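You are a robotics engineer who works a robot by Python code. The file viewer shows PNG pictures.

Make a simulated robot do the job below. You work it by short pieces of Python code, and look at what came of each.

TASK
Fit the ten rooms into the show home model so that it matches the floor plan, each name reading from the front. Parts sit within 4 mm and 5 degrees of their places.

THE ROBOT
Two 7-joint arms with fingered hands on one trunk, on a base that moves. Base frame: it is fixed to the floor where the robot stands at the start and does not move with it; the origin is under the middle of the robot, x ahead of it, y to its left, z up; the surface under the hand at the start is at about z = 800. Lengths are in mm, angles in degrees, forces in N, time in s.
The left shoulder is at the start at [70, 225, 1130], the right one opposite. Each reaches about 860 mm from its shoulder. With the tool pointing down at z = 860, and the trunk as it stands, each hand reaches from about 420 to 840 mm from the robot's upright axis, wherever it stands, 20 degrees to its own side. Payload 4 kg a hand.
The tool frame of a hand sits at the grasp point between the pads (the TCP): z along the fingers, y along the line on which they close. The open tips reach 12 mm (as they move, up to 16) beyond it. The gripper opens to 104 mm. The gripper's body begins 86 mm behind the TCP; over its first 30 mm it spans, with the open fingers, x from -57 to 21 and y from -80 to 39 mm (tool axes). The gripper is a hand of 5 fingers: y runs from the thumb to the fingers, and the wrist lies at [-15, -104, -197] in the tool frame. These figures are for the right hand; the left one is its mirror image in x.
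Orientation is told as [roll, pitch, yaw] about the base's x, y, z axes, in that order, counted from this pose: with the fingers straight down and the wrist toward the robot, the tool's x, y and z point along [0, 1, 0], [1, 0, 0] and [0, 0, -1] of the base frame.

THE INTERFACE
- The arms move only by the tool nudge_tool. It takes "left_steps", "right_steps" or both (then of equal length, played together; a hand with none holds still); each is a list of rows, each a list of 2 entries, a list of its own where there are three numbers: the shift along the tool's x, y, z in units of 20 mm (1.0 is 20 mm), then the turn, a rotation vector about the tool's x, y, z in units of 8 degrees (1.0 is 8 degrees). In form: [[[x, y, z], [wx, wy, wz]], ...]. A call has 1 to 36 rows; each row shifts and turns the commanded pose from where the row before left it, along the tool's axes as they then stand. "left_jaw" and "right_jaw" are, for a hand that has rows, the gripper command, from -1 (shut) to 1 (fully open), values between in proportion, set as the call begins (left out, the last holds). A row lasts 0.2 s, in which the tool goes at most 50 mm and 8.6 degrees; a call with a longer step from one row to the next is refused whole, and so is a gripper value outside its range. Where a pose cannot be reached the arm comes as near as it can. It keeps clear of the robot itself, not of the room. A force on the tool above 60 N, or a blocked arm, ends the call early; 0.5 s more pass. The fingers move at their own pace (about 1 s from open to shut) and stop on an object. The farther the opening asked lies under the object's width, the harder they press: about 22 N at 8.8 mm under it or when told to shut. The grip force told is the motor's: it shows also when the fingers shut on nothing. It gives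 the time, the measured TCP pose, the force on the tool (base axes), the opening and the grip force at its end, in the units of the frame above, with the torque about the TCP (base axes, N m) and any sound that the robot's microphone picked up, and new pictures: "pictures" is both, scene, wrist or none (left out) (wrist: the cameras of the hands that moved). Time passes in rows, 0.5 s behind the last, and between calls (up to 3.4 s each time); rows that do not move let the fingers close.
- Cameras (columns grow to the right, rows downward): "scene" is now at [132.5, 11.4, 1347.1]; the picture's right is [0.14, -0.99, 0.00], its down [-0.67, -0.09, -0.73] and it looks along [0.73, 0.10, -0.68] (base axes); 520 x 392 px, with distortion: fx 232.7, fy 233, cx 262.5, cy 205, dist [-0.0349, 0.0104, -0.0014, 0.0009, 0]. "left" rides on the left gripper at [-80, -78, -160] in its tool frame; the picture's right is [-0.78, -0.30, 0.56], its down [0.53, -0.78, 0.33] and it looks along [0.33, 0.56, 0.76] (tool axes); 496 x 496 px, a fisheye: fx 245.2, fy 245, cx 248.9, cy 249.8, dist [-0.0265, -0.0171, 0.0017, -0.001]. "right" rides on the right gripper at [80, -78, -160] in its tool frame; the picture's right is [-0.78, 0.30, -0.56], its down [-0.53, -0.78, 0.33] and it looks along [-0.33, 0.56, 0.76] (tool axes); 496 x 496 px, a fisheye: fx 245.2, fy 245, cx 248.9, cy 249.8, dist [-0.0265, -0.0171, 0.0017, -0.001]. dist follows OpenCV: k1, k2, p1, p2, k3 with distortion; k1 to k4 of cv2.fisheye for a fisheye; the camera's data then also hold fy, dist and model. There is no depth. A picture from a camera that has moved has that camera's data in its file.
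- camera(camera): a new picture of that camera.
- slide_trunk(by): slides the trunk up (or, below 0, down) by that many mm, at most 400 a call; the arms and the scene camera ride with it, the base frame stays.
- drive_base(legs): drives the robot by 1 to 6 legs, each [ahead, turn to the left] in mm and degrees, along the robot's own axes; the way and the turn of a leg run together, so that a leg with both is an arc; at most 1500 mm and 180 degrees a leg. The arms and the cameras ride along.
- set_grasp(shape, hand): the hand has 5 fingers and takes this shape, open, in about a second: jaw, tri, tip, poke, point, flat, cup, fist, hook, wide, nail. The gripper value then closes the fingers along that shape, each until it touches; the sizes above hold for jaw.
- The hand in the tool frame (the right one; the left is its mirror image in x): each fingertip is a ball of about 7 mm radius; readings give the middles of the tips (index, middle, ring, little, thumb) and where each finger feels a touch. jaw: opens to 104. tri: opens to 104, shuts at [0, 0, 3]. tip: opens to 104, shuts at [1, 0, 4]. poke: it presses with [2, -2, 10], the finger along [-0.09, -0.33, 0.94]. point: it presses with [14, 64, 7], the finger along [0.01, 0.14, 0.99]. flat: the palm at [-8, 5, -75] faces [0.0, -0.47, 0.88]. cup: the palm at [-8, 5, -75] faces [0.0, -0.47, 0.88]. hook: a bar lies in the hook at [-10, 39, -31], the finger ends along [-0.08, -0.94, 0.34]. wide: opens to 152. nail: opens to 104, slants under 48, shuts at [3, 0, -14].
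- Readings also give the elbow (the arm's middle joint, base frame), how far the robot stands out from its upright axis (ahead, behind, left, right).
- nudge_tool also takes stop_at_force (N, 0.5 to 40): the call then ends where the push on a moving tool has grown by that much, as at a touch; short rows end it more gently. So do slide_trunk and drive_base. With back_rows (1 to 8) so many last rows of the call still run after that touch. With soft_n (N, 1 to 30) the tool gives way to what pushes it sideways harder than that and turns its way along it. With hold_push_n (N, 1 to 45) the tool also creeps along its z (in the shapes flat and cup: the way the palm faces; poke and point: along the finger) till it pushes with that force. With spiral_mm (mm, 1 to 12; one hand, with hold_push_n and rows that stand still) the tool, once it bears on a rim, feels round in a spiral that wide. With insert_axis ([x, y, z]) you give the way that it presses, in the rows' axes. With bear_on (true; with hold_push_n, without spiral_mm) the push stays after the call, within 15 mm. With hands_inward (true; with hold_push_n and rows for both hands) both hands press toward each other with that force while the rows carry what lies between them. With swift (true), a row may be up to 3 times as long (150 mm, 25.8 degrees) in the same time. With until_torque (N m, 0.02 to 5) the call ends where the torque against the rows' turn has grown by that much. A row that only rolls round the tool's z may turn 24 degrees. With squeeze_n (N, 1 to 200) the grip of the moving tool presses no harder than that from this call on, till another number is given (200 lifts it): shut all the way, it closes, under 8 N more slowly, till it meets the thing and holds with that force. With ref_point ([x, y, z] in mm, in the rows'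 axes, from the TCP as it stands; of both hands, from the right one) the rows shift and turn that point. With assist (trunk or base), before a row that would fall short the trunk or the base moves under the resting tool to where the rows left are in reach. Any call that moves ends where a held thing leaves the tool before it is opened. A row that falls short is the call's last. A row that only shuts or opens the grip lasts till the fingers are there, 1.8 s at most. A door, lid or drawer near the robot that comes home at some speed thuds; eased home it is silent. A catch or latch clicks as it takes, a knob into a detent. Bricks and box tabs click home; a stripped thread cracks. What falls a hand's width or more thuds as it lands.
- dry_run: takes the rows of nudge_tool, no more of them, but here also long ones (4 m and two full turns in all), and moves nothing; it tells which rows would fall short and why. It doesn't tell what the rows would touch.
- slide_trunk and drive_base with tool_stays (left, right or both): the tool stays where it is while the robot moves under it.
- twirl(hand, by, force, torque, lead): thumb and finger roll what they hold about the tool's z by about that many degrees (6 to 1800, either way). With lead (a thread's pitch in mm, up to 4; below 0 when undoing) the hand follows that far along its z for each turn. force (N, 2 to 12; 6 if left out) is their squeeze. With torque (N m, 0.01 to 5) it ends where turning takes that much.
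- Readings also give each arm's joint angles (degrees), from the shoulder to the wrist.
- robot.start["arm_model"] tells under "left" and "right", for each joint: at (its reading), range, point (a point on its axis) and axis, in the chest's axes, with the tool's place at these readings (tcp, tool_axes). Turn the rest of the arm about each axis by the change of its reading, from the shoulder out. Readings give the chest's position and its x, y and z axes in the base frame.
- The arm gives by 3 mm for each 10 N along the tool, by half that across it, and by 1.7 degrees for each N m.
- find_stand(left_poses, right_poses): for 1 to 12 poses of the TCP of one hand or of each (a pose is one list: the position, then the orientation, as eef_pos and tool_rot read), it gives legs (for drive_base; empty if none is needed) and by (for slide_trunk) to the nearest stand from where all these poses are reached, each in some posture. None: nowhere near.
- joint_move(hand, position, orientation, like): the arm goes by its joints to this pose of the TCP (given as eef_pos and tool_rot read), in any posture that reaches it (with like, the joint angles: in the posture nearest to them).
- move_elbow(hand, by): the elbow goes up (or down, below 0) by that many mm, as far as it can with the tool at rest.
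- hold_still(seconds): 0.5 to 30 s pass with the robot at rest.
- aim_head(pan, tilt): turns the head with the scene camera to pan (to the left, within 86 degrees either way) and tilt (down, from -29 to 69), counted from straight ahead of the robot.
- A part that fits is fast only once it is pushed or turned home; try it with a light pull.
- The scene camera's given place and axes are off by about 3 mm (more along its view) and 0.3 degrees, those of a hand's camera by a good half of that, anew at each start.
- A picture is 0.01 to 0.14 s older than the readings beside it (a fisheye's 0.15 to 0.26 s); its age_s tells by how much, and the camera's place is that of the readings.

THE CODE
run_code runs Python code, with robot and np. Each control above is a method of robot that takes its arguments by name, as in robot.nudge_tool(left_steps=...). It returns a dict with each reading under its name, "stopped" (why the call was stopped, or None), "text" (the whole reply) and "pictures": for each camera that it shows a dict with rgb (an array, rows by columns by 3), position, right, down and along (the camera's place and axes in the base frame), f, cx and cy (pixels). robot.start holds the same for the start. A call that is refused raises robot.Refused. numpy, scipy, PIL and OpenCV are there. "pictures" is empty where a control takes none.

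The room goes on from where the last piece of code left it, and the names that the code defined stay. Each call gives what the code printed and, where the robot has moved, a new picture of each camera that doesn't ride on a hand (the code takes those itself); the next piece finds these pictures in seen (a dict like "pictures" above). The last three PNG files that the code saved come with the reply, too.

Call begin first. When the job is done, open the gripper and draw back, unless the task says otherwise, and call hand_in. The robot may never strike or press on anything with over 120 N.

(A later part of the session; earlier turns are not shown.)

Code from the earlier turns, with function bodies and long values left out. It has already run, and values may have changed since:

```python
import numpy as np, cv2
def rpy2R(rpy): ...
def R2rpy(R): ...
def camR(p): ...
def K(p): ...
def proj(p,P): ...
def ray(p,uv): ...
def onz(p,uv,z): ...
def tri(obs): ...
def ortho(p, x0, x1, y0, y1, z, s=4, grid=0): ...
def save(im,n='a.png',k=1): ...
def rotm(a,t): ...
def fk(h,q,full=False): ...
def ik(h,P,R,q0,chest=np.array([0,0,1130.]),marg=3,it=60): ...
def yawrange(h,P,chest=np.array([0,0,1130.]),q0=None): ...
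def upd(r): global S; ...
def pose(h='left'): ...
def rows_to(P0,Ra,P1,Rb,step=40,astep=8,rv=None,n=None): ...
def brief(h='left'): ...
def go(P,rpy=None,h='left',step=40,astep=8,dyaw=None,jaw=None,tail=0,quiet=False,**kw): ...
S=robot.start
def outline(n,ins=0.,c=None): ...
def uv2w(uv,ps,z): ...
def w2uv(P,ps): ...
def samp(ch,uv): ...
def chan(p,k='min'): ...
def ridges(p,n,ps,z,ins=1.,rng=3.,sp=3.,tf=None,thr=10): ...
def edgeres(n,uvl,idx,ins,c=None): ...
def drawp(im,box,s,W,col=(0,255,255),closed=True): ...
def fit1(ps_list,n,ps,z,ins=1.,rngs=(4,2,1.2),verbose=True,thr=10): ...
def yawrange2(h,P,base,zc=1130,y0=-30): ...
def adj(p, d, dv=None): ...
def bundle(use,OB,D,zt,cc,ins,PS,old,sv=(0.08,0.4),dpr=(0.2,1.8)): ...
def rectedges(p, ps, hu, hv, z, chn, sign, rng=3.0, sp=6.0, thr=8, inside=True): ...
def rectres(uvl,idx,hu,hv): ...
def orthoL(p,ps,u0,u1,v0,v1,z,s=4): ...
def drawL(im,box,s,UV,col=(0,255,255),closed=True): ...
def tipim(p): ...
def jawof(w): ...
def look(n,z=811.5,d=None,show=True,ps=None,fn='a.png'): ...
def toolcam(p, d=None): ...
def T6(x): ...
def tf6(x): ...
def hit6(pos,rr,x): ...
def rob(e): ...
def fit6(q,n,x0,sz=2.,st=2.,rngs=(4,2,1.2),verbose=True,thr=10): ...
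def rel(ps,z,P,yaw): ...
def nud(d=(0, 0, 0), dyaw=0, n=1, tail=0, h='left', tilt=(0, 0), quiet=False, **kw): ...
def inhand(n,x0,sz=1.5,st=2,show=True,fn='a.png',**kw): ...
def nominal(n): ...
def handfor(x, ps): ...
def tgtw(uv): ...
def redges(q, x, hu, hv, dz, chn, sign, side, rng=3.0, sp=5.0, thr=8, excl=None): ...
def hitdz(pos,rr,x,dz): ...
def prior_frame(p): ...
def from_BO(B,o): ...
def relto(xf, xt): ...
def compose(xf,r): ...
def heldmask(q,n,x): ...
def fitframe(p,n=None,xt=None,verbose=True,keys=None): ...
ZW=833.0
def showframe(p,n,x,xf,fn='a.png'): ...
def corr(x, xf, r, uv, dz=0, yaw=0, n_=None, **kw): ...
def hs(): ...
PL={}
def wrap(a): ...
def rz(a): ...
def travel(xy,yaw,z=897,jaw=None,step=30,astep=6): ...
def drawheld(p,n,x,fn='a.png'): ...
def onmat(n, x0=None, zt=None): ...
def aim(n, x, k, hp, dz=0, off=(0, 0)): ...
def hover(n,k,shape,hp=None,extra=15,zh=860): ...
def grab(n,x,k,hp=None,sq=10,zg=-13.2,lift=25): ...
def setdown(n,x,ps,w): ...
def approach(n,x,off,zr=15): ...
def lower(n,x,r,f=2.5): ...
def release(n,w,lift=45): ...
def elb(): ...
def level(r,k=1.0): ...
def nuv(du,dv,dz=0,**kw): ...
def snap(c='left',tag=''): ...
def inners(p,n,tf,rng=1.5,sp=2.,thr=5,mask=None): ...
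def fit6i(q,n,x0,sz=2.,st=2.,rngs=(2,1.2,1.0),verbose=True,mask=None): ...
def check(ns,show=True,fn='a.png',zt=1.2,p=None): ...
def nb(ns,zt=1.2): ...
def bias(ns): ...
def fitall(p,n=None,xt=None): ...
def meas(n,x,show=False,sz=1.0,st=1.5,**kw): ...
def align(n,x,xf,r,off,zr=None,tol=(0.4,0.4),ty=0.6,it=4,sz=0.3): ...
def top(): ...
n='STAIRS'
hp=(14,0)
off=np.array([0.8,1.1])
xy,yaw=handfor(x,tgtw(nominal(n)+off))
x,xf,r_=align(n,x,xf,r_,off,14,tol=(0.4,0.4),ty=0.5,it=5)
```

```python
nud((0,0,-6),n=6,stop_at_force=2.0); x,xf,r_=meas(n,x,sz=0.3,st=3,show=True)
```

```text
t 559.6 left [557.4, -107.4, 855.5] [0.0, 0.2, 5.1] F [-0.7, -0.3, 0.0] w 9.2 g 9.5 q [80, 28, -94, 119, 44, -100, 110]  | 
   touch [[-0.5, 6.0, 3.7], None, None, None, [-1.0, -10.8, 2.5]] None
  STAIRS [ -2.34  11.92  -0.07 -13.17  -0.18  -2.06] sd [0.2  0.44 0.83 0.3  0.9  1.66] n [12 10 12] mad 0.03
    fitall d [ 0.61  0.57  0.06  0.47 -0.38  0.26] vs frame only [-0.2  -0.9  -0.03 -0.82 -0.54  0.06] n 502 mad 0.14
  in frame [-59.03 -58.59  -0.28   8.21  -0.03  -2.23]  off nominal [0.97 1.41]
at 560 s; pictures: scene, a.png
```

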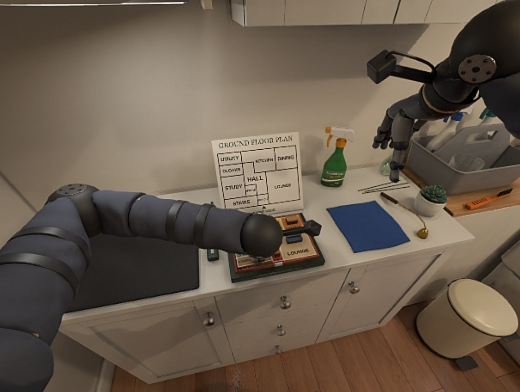

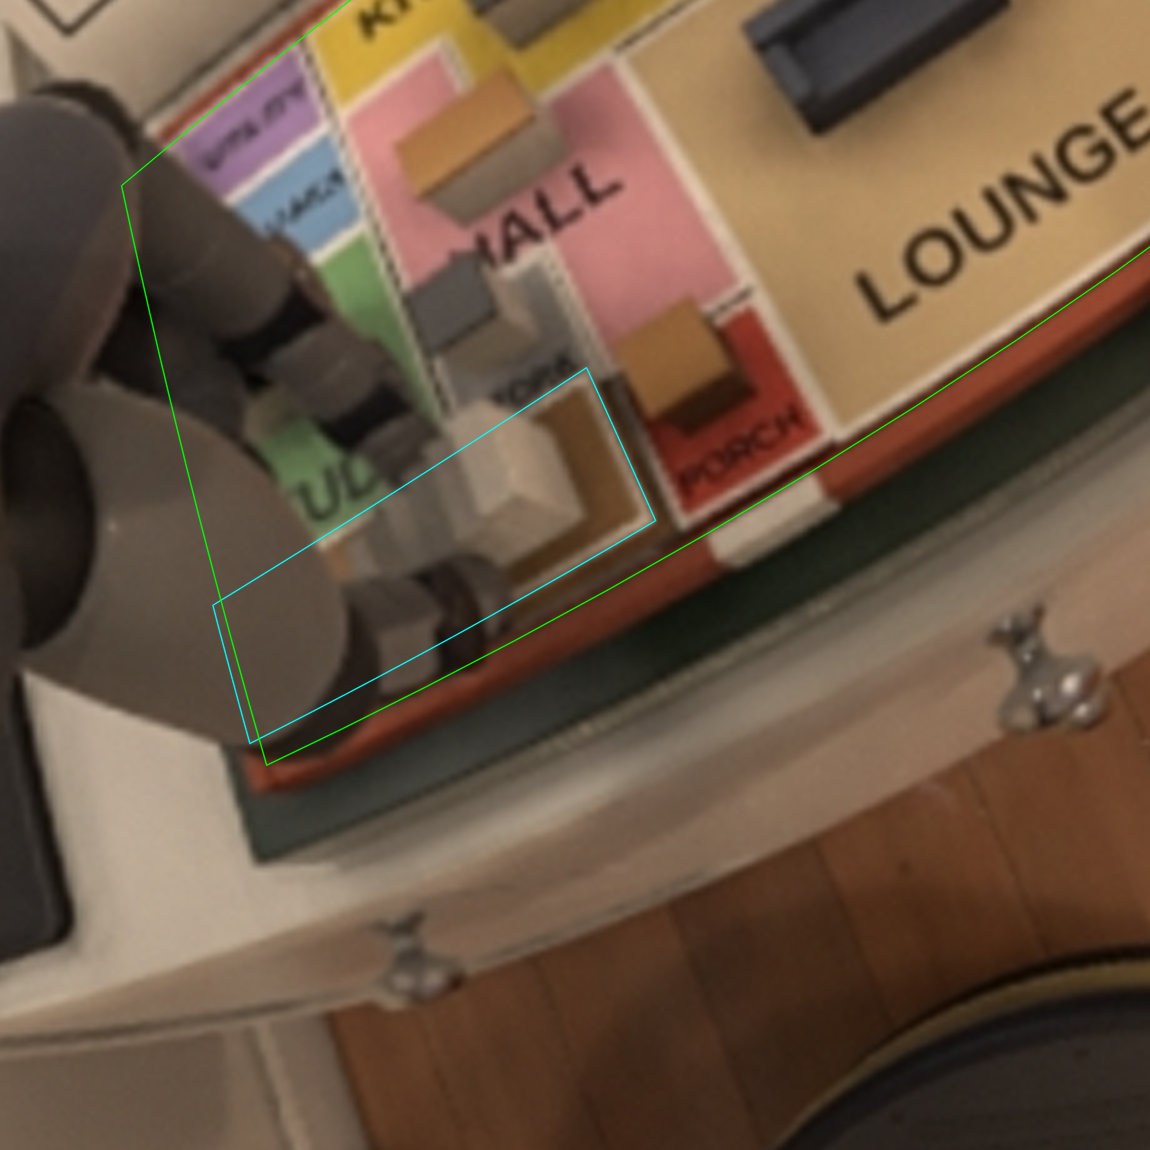

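```python
nud((0,0,-9.5),n=10,stop_at_force=2.0); x,xf,r_=meas(n,x,sz=0.3,st=3,show=True)
```

```text
t 562.8 left [557.0, -106.9, 847.1] [0.0, 0.1, 5.1] F [1.0, 0.6, 0.4] w 9.2 g 9.8 q [79, 28, -94, 119, 43, -100, 110] STOP:stopped in row 10 (left hand): the force on the tool changed by as much as was asked; the commanded pose now lies on the row's line, as far along as the tool got | 
   touch [[-1.2, 6.1, 4.9], None, None, None, [-0.7, -11.0, 3.5]] None
  STAIRS [ -2.11  12.2   -0.8  -13.17  -0.27  -1.86] sd [0.29 0.67 1.28 0.3  2.27 2.85] n [12  5  1] mad 0.03
    fitall d [-0.23 -1.15 -0.06  0.45 -0.29  0.11] vs frame only [-0.16 -1.11 -0.01 -1.37 -0.45 -0.01] n 505 mad 0.14
  in frame [-59.53 -58.16  -1.03   0.7   -0.15  -2.02]  off nominal [0.47 1.84]
at 563 s; pictures: scene, a.png
```

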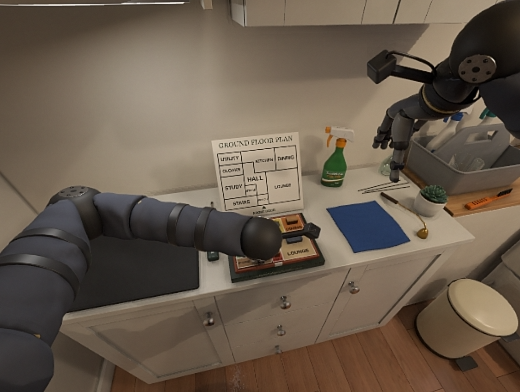

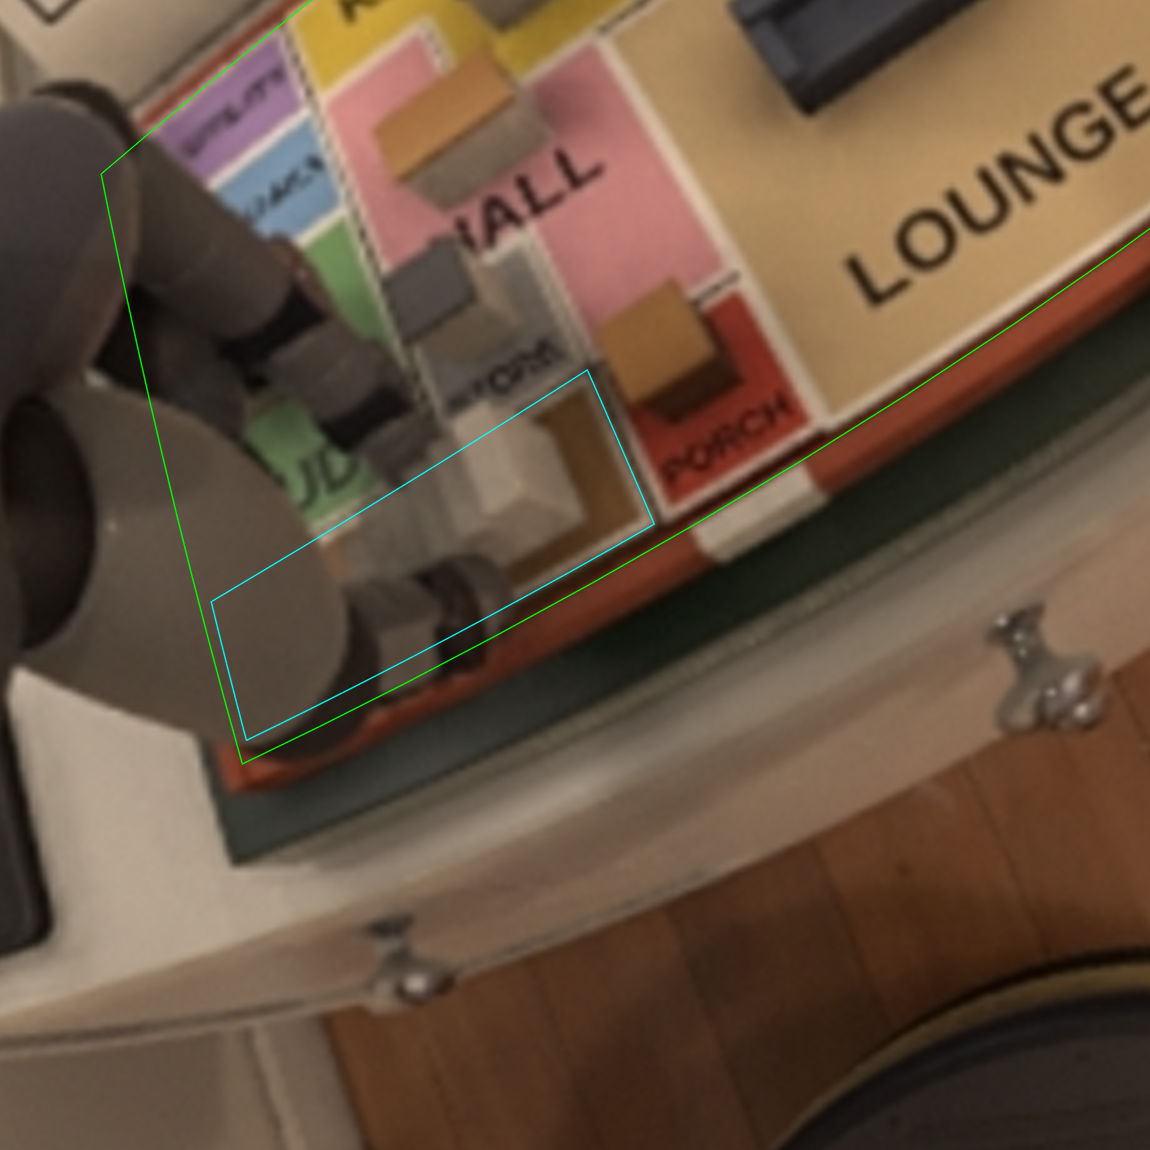

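```python
nuv(0,-1.0,0.2,quiet=True); hs()
release(n,25,lift=50); PL[n]=np.array([*(nominal(n)+[0.5,0.6]),0,1.3,0,0])
go([655,-50,900],[0,0,5],tail=1); A=check(list(PL),show=1,fn='t.png')
go([690,-110,900],[0,0,5],tail=1); B=check(list(PL),show=2,fn='a.png')
```

```text
meanF [0.11, 0.16, -0.01] [1.4, 1.3, 0.3] [-0.01, 0.01, 0.02]
t 567.0 left [555.6, -106.3, 847.4] [0.0, 0.2, 5.1] F [-0.1, -0.5, -0.8] w 24.0 g 0.1 q [79, 28, -94, 119, 42, -100, 110]  | 
t 568.6 left [554.4, -108.3, 896.8] [0.0, 0.1, 5.1] F [-0.1, 0.1, -0.5] w 24.1 g 0.0 q [83, 28, -89, 121, 49, -104, 108]  | 
t 569.8 left [656.5, -48.8, 901.1] [0.0, 0.2, 5.1] F [0.4, -0.2, 0.0] w 24.1 g 0.0 q [84, 40, -88, 111, 48, -90, 91]  | 
    LOUNGE off [ 0.   -0.78] yaw,z,tilt [-0.    1.5   0.03 -0.13]
    DINING off [0.05 0.22] yaw,z,tilt [ 0.03  1.33  0.01 -0.1 ]
    KITCHEN off [1.2  0.12] yaw,z,tilt [ 0.14  1.38  0.05 -0.05]
    HALL off [1.28 0.92] yaw,z,tilt [0.08 1.46 0.05 0.  ]
    STORE off [1.17 2.04] yaw,z,tilt [-0.3   1.24  0.    0.  ]
    UTILITY off [0.27 0.25] yaw,z,tilt [-0.01  1.17  0.   -0.02]
    CLOAKS off [0.66 1.08] yaw,z,tilt [-0.27  1.17 -0.   -0.01]
    STUDY off [0.51 1.8 ] yaw,z,tilt [0.15 1.37 0.03 0.01]
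    PORCH off [1.1  0.48] yaw,z,tilt [-0.9   1.26 -0.   -0.01]
    STAIRS off [0.33 0.58] yaw,z,tilt [ 0.03  1.36 -0.03  0.02]
t 571.2 left [690.5, -110.2, 899.6] [-0.1, -0.1, 5.0] F [0.2, 0.4, 0.1] w 24.1 g 0.0 q [85, 28, -89, 96, 48, -88, 89]  | 
    LOUNGE off [ 0.56 -0.48] yaw,z,tilt [-0.02  1.62 -0.02 -0.04]
    DINING off [0.49 0.37] yaw,z,tilt [-0.02  1.39  0.02 -0.03]
    KITCHEN off [1.74 0.36] yaw,z,tilt [ 0.07  1.32  0.03 -0.01]
    HALL off [1.77 1.19] yaw,z,tilt [ 0.11  1.36 -0.    0.01]
    STORE off [1.62 1.92] yaw,z,tilt [ 0.04  1.23 -0.01 -0.  ]
    UTILITY off [0.72 0.42] yaw,z,tilt [-0.09  1.18  0.01 -0.03]
    CLOAKS off [1.06 1.33] yaw,z,tilt [-0.22  1.16 -0.   -0.01]
    STUDY off [0.96 2.08] yaw,z,tilt [ 0.11  1.3  -0.   -0.08]
    PORCH off [1.61 0.7 ] yaw,z,tilt [-0.1   1.26 -0.02  0.01]
    STAIRS off [0.72 0.86] yaw,z,tilt [ 0.04  1.26 -0.03 -0.01]
at 572 s; pictures: scene, t.png, a.png
```

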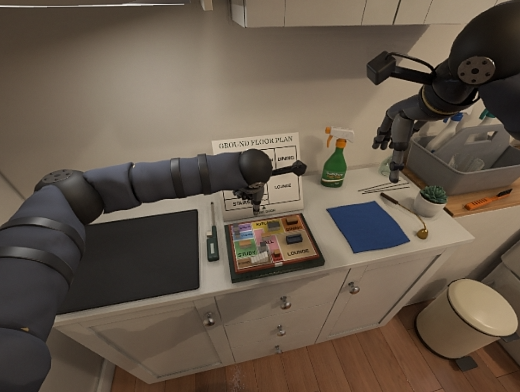

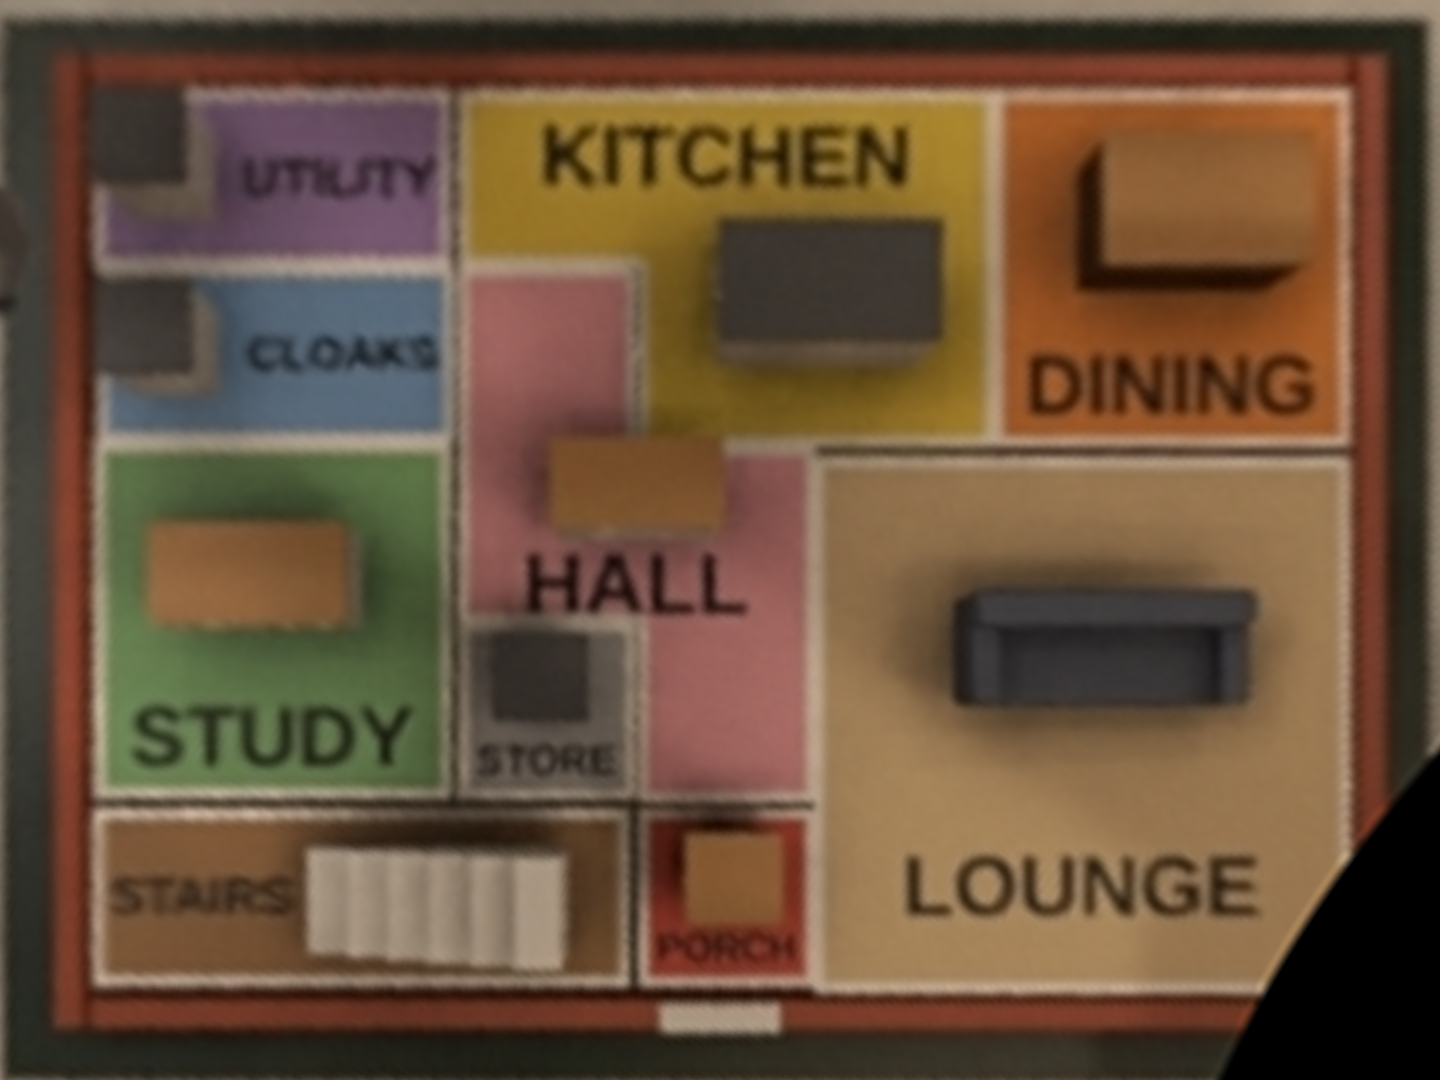

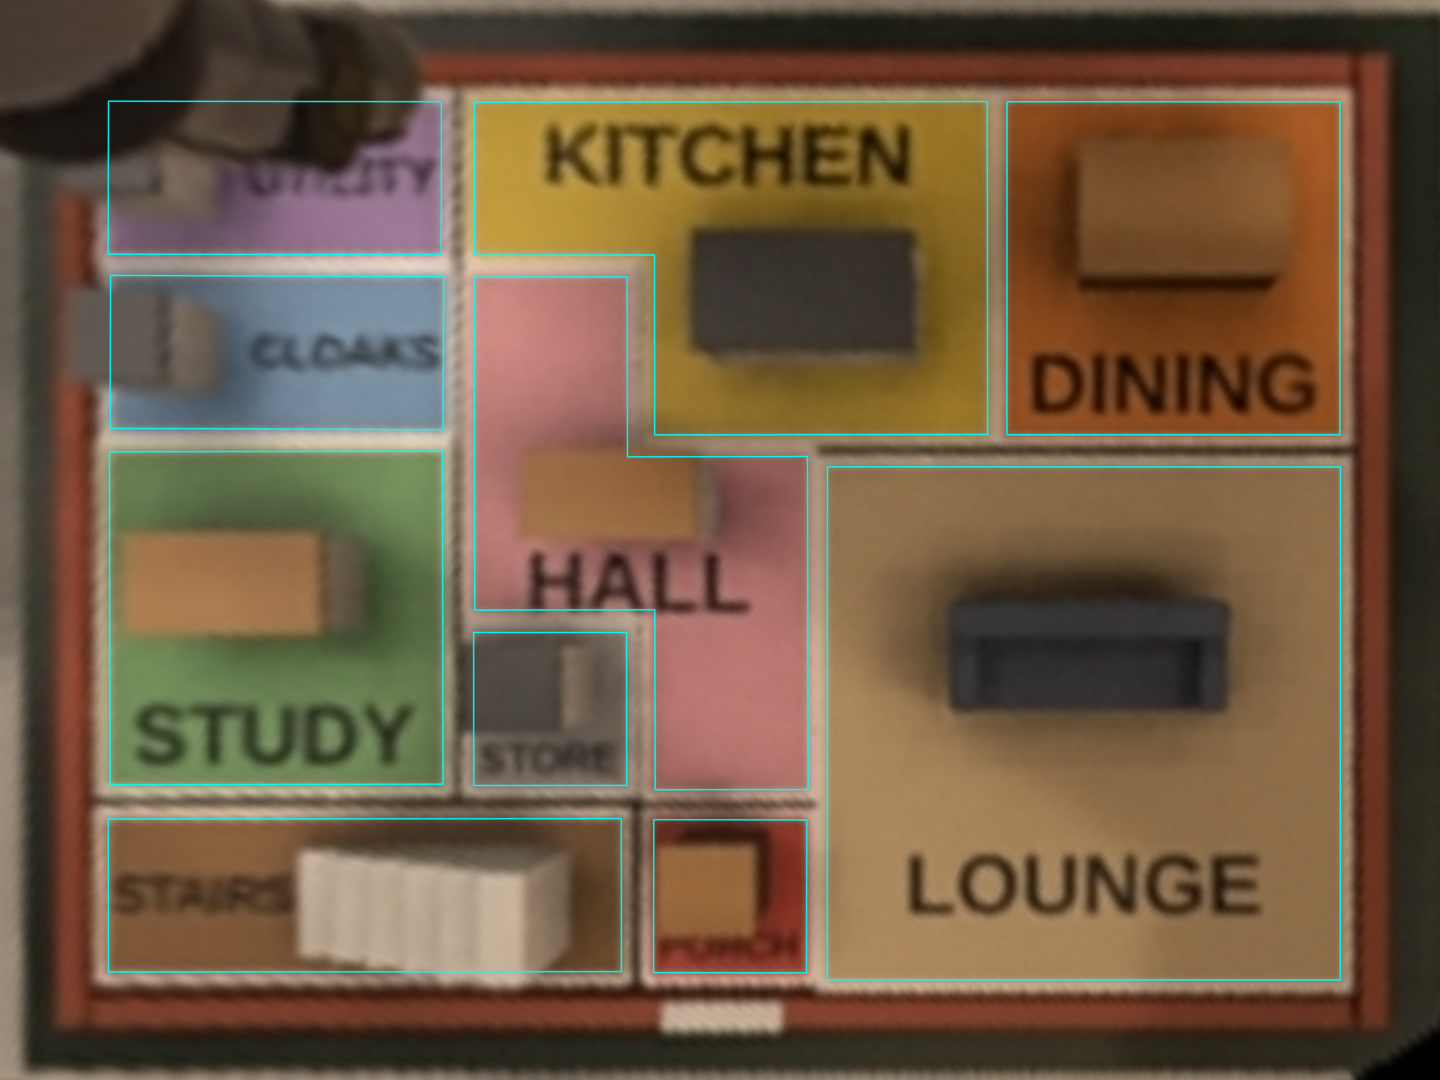

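```python
go([650,-60,960],[0,0,0]); go([600,200,1040],[0,0,-10],jaw=1,tail=4); elb()
p=snap('scene'); print(S['text'])
save(p['rgb'][120:300,170:360],'a.png',6)
a=ortho(robot.start['pictures']['scene'],450,950,-750,470,803,0.7); b=ortho(p,450,950,-750,470,803,0.7); save(np.vstack([a,b]),'t.png',1.5)
```

```text
t 572.9 left [649.2, -60.8, 960.7] [0.2, -0.2, -0.3] F [1.2, -0.3, 0.2] w 24.1 g 0.1 q [91, 39, -85, 112, 56, -92, 85]  | 
t 575.2 left [599.7, 200.7, 1040.7] [0.0, 0.3, -9.9] F [0.2, 0.1, -0.4] w 98.8 g 0.1 q [94, 89, -72, 125, 78, -80, 42]  | 
   elbow [ 307.9  453.8 1138.3] wall gap 61
t: 575.7
left_eef_pos: [599.9, 200.4, 1040.5]
left_tool_rot: [0.0, 0.4, -9.9]
left_ft_force: [0.5, -0.2, 0.6]
left_mean force: [-0.05, 0.38, -0.02]
left_moment: [0.01, -0.01, -0.01]
left_grip_width: 98.8
left_grasp_force: 0.1
left_shape: tip
left_fingertips: [[0.2, 58.6, 1.8], [7.5, -3.6, -47.4], [24.8, -7.2, -56.1], [36.5, -8.4, -62.1], [0.7, -59.6, 2.8]]
left_joint angles: [93.7, 89.1, -71.7, 125.4, 78.4, -80.3, 41.6]
left_elbow: [307.9, 453.8, 1138.3]
right_eef_pos: [563.4, -357.7, 1111.1]
right_tool_rot: [0.0, 0.0, -15.0]
right_ft_force: [0.6, 0.4, 0.2]
right_mean force: [-0.06, -0.09, -0.05]
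right_moment: [0.01, -0.04, -0.01]
right_grip_width: 103.6
right_grasp_force: 0.1
right_shape: jaw
right_fingertips: [[6.0, 58.4, 3.0], [-11.5, 58.9, 3.9], [-29.0, 59.2, 0.1], [-43.2, 56.3, -18.8], [-0.1, -59.7, 1.8]]
right_joint angles: [89.8, 39.4, -56.6, 106.5, -115.3, 104.2, -124.5]
right_elbow: [289.7, -550.0, 1139.8]
trunk travel left (down, up): [-623.0, 317.0]
robot x, y, heading: [75.4, -52.4, -14.9]
stands out: [624.0, 270.0, 622.0, 499.0]
chest position: [77.3, -54.6, 1131.2]
chest axes: [[0.9661, -0.258, 0.0], [0.258, 0.9661, -0.0002], [0.0001, 0.0002, 1.0]]
head pan, tilt: [7.9, 42.8]
at 576 s; pictures: scene, a.png, t.png
```

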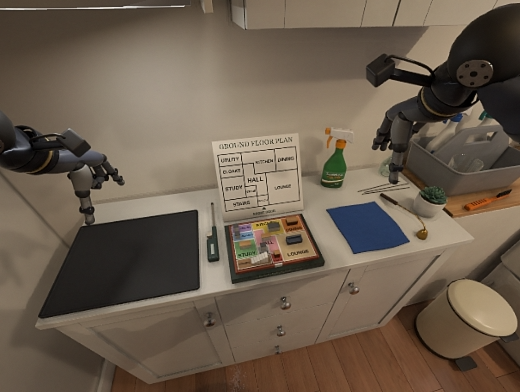

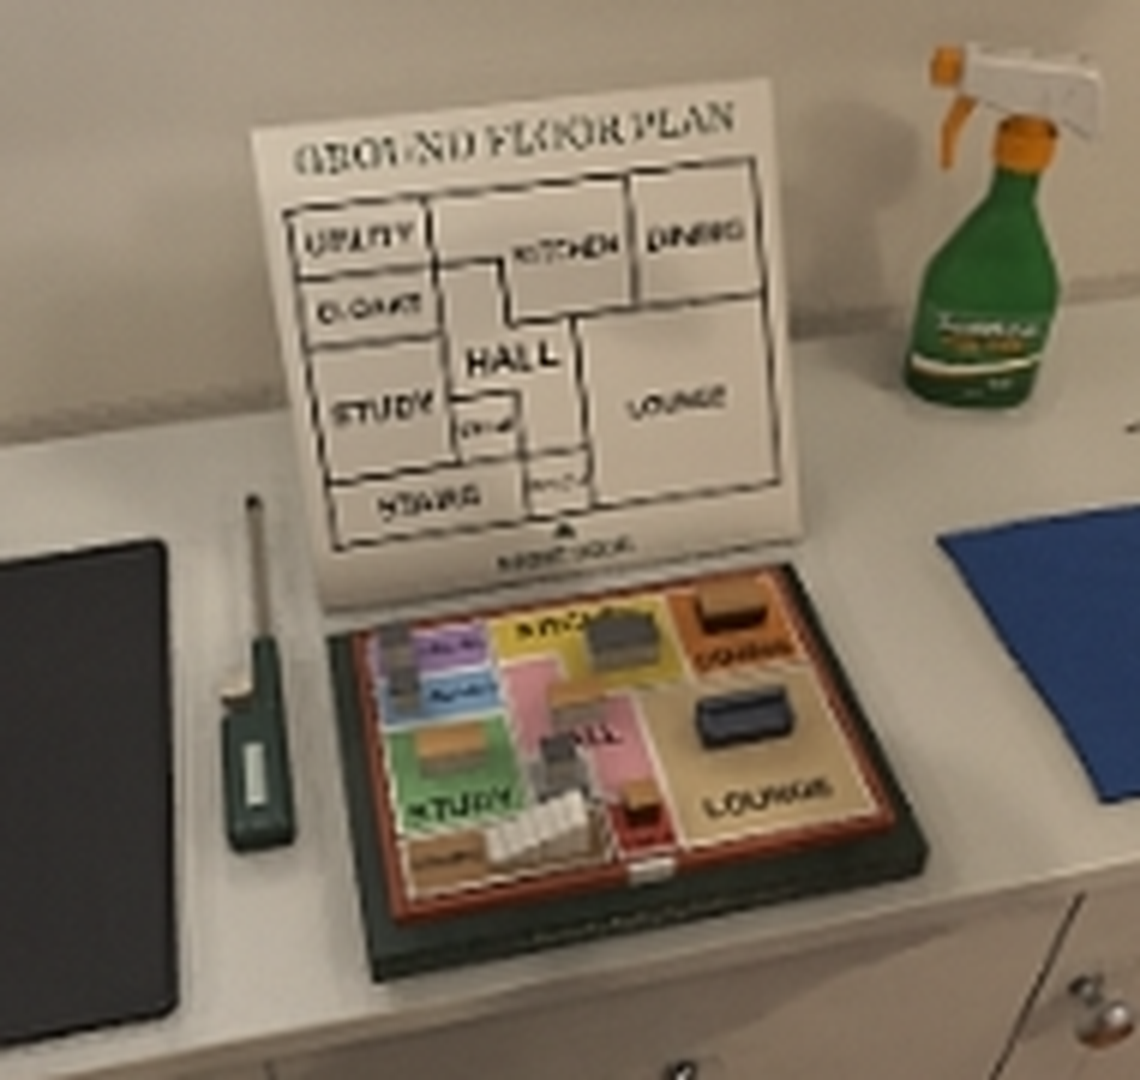

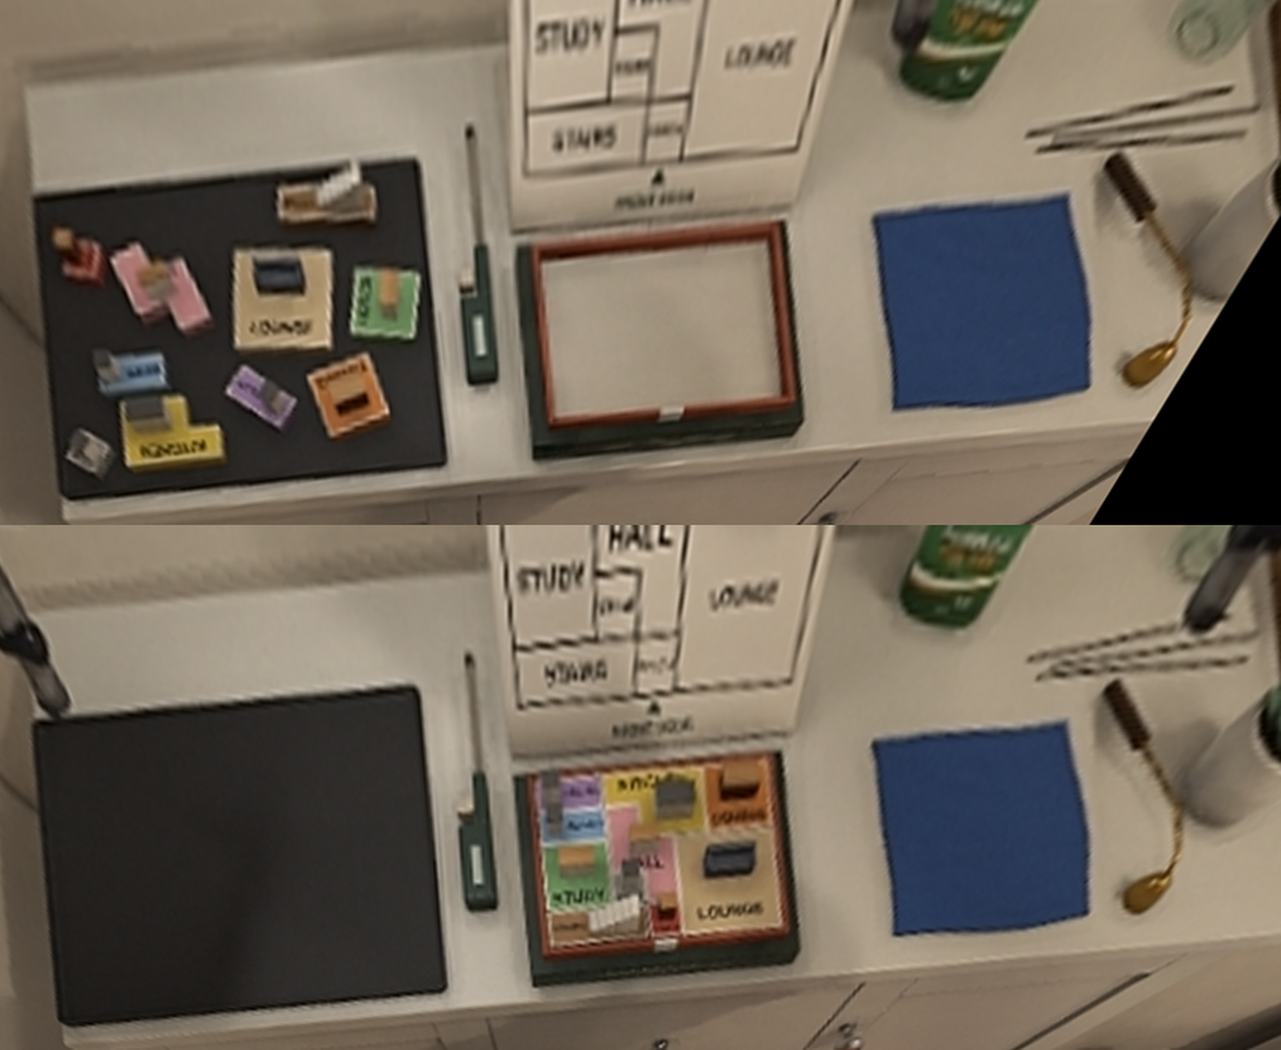

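Request:
hand_in()

```text
Handed in.
```

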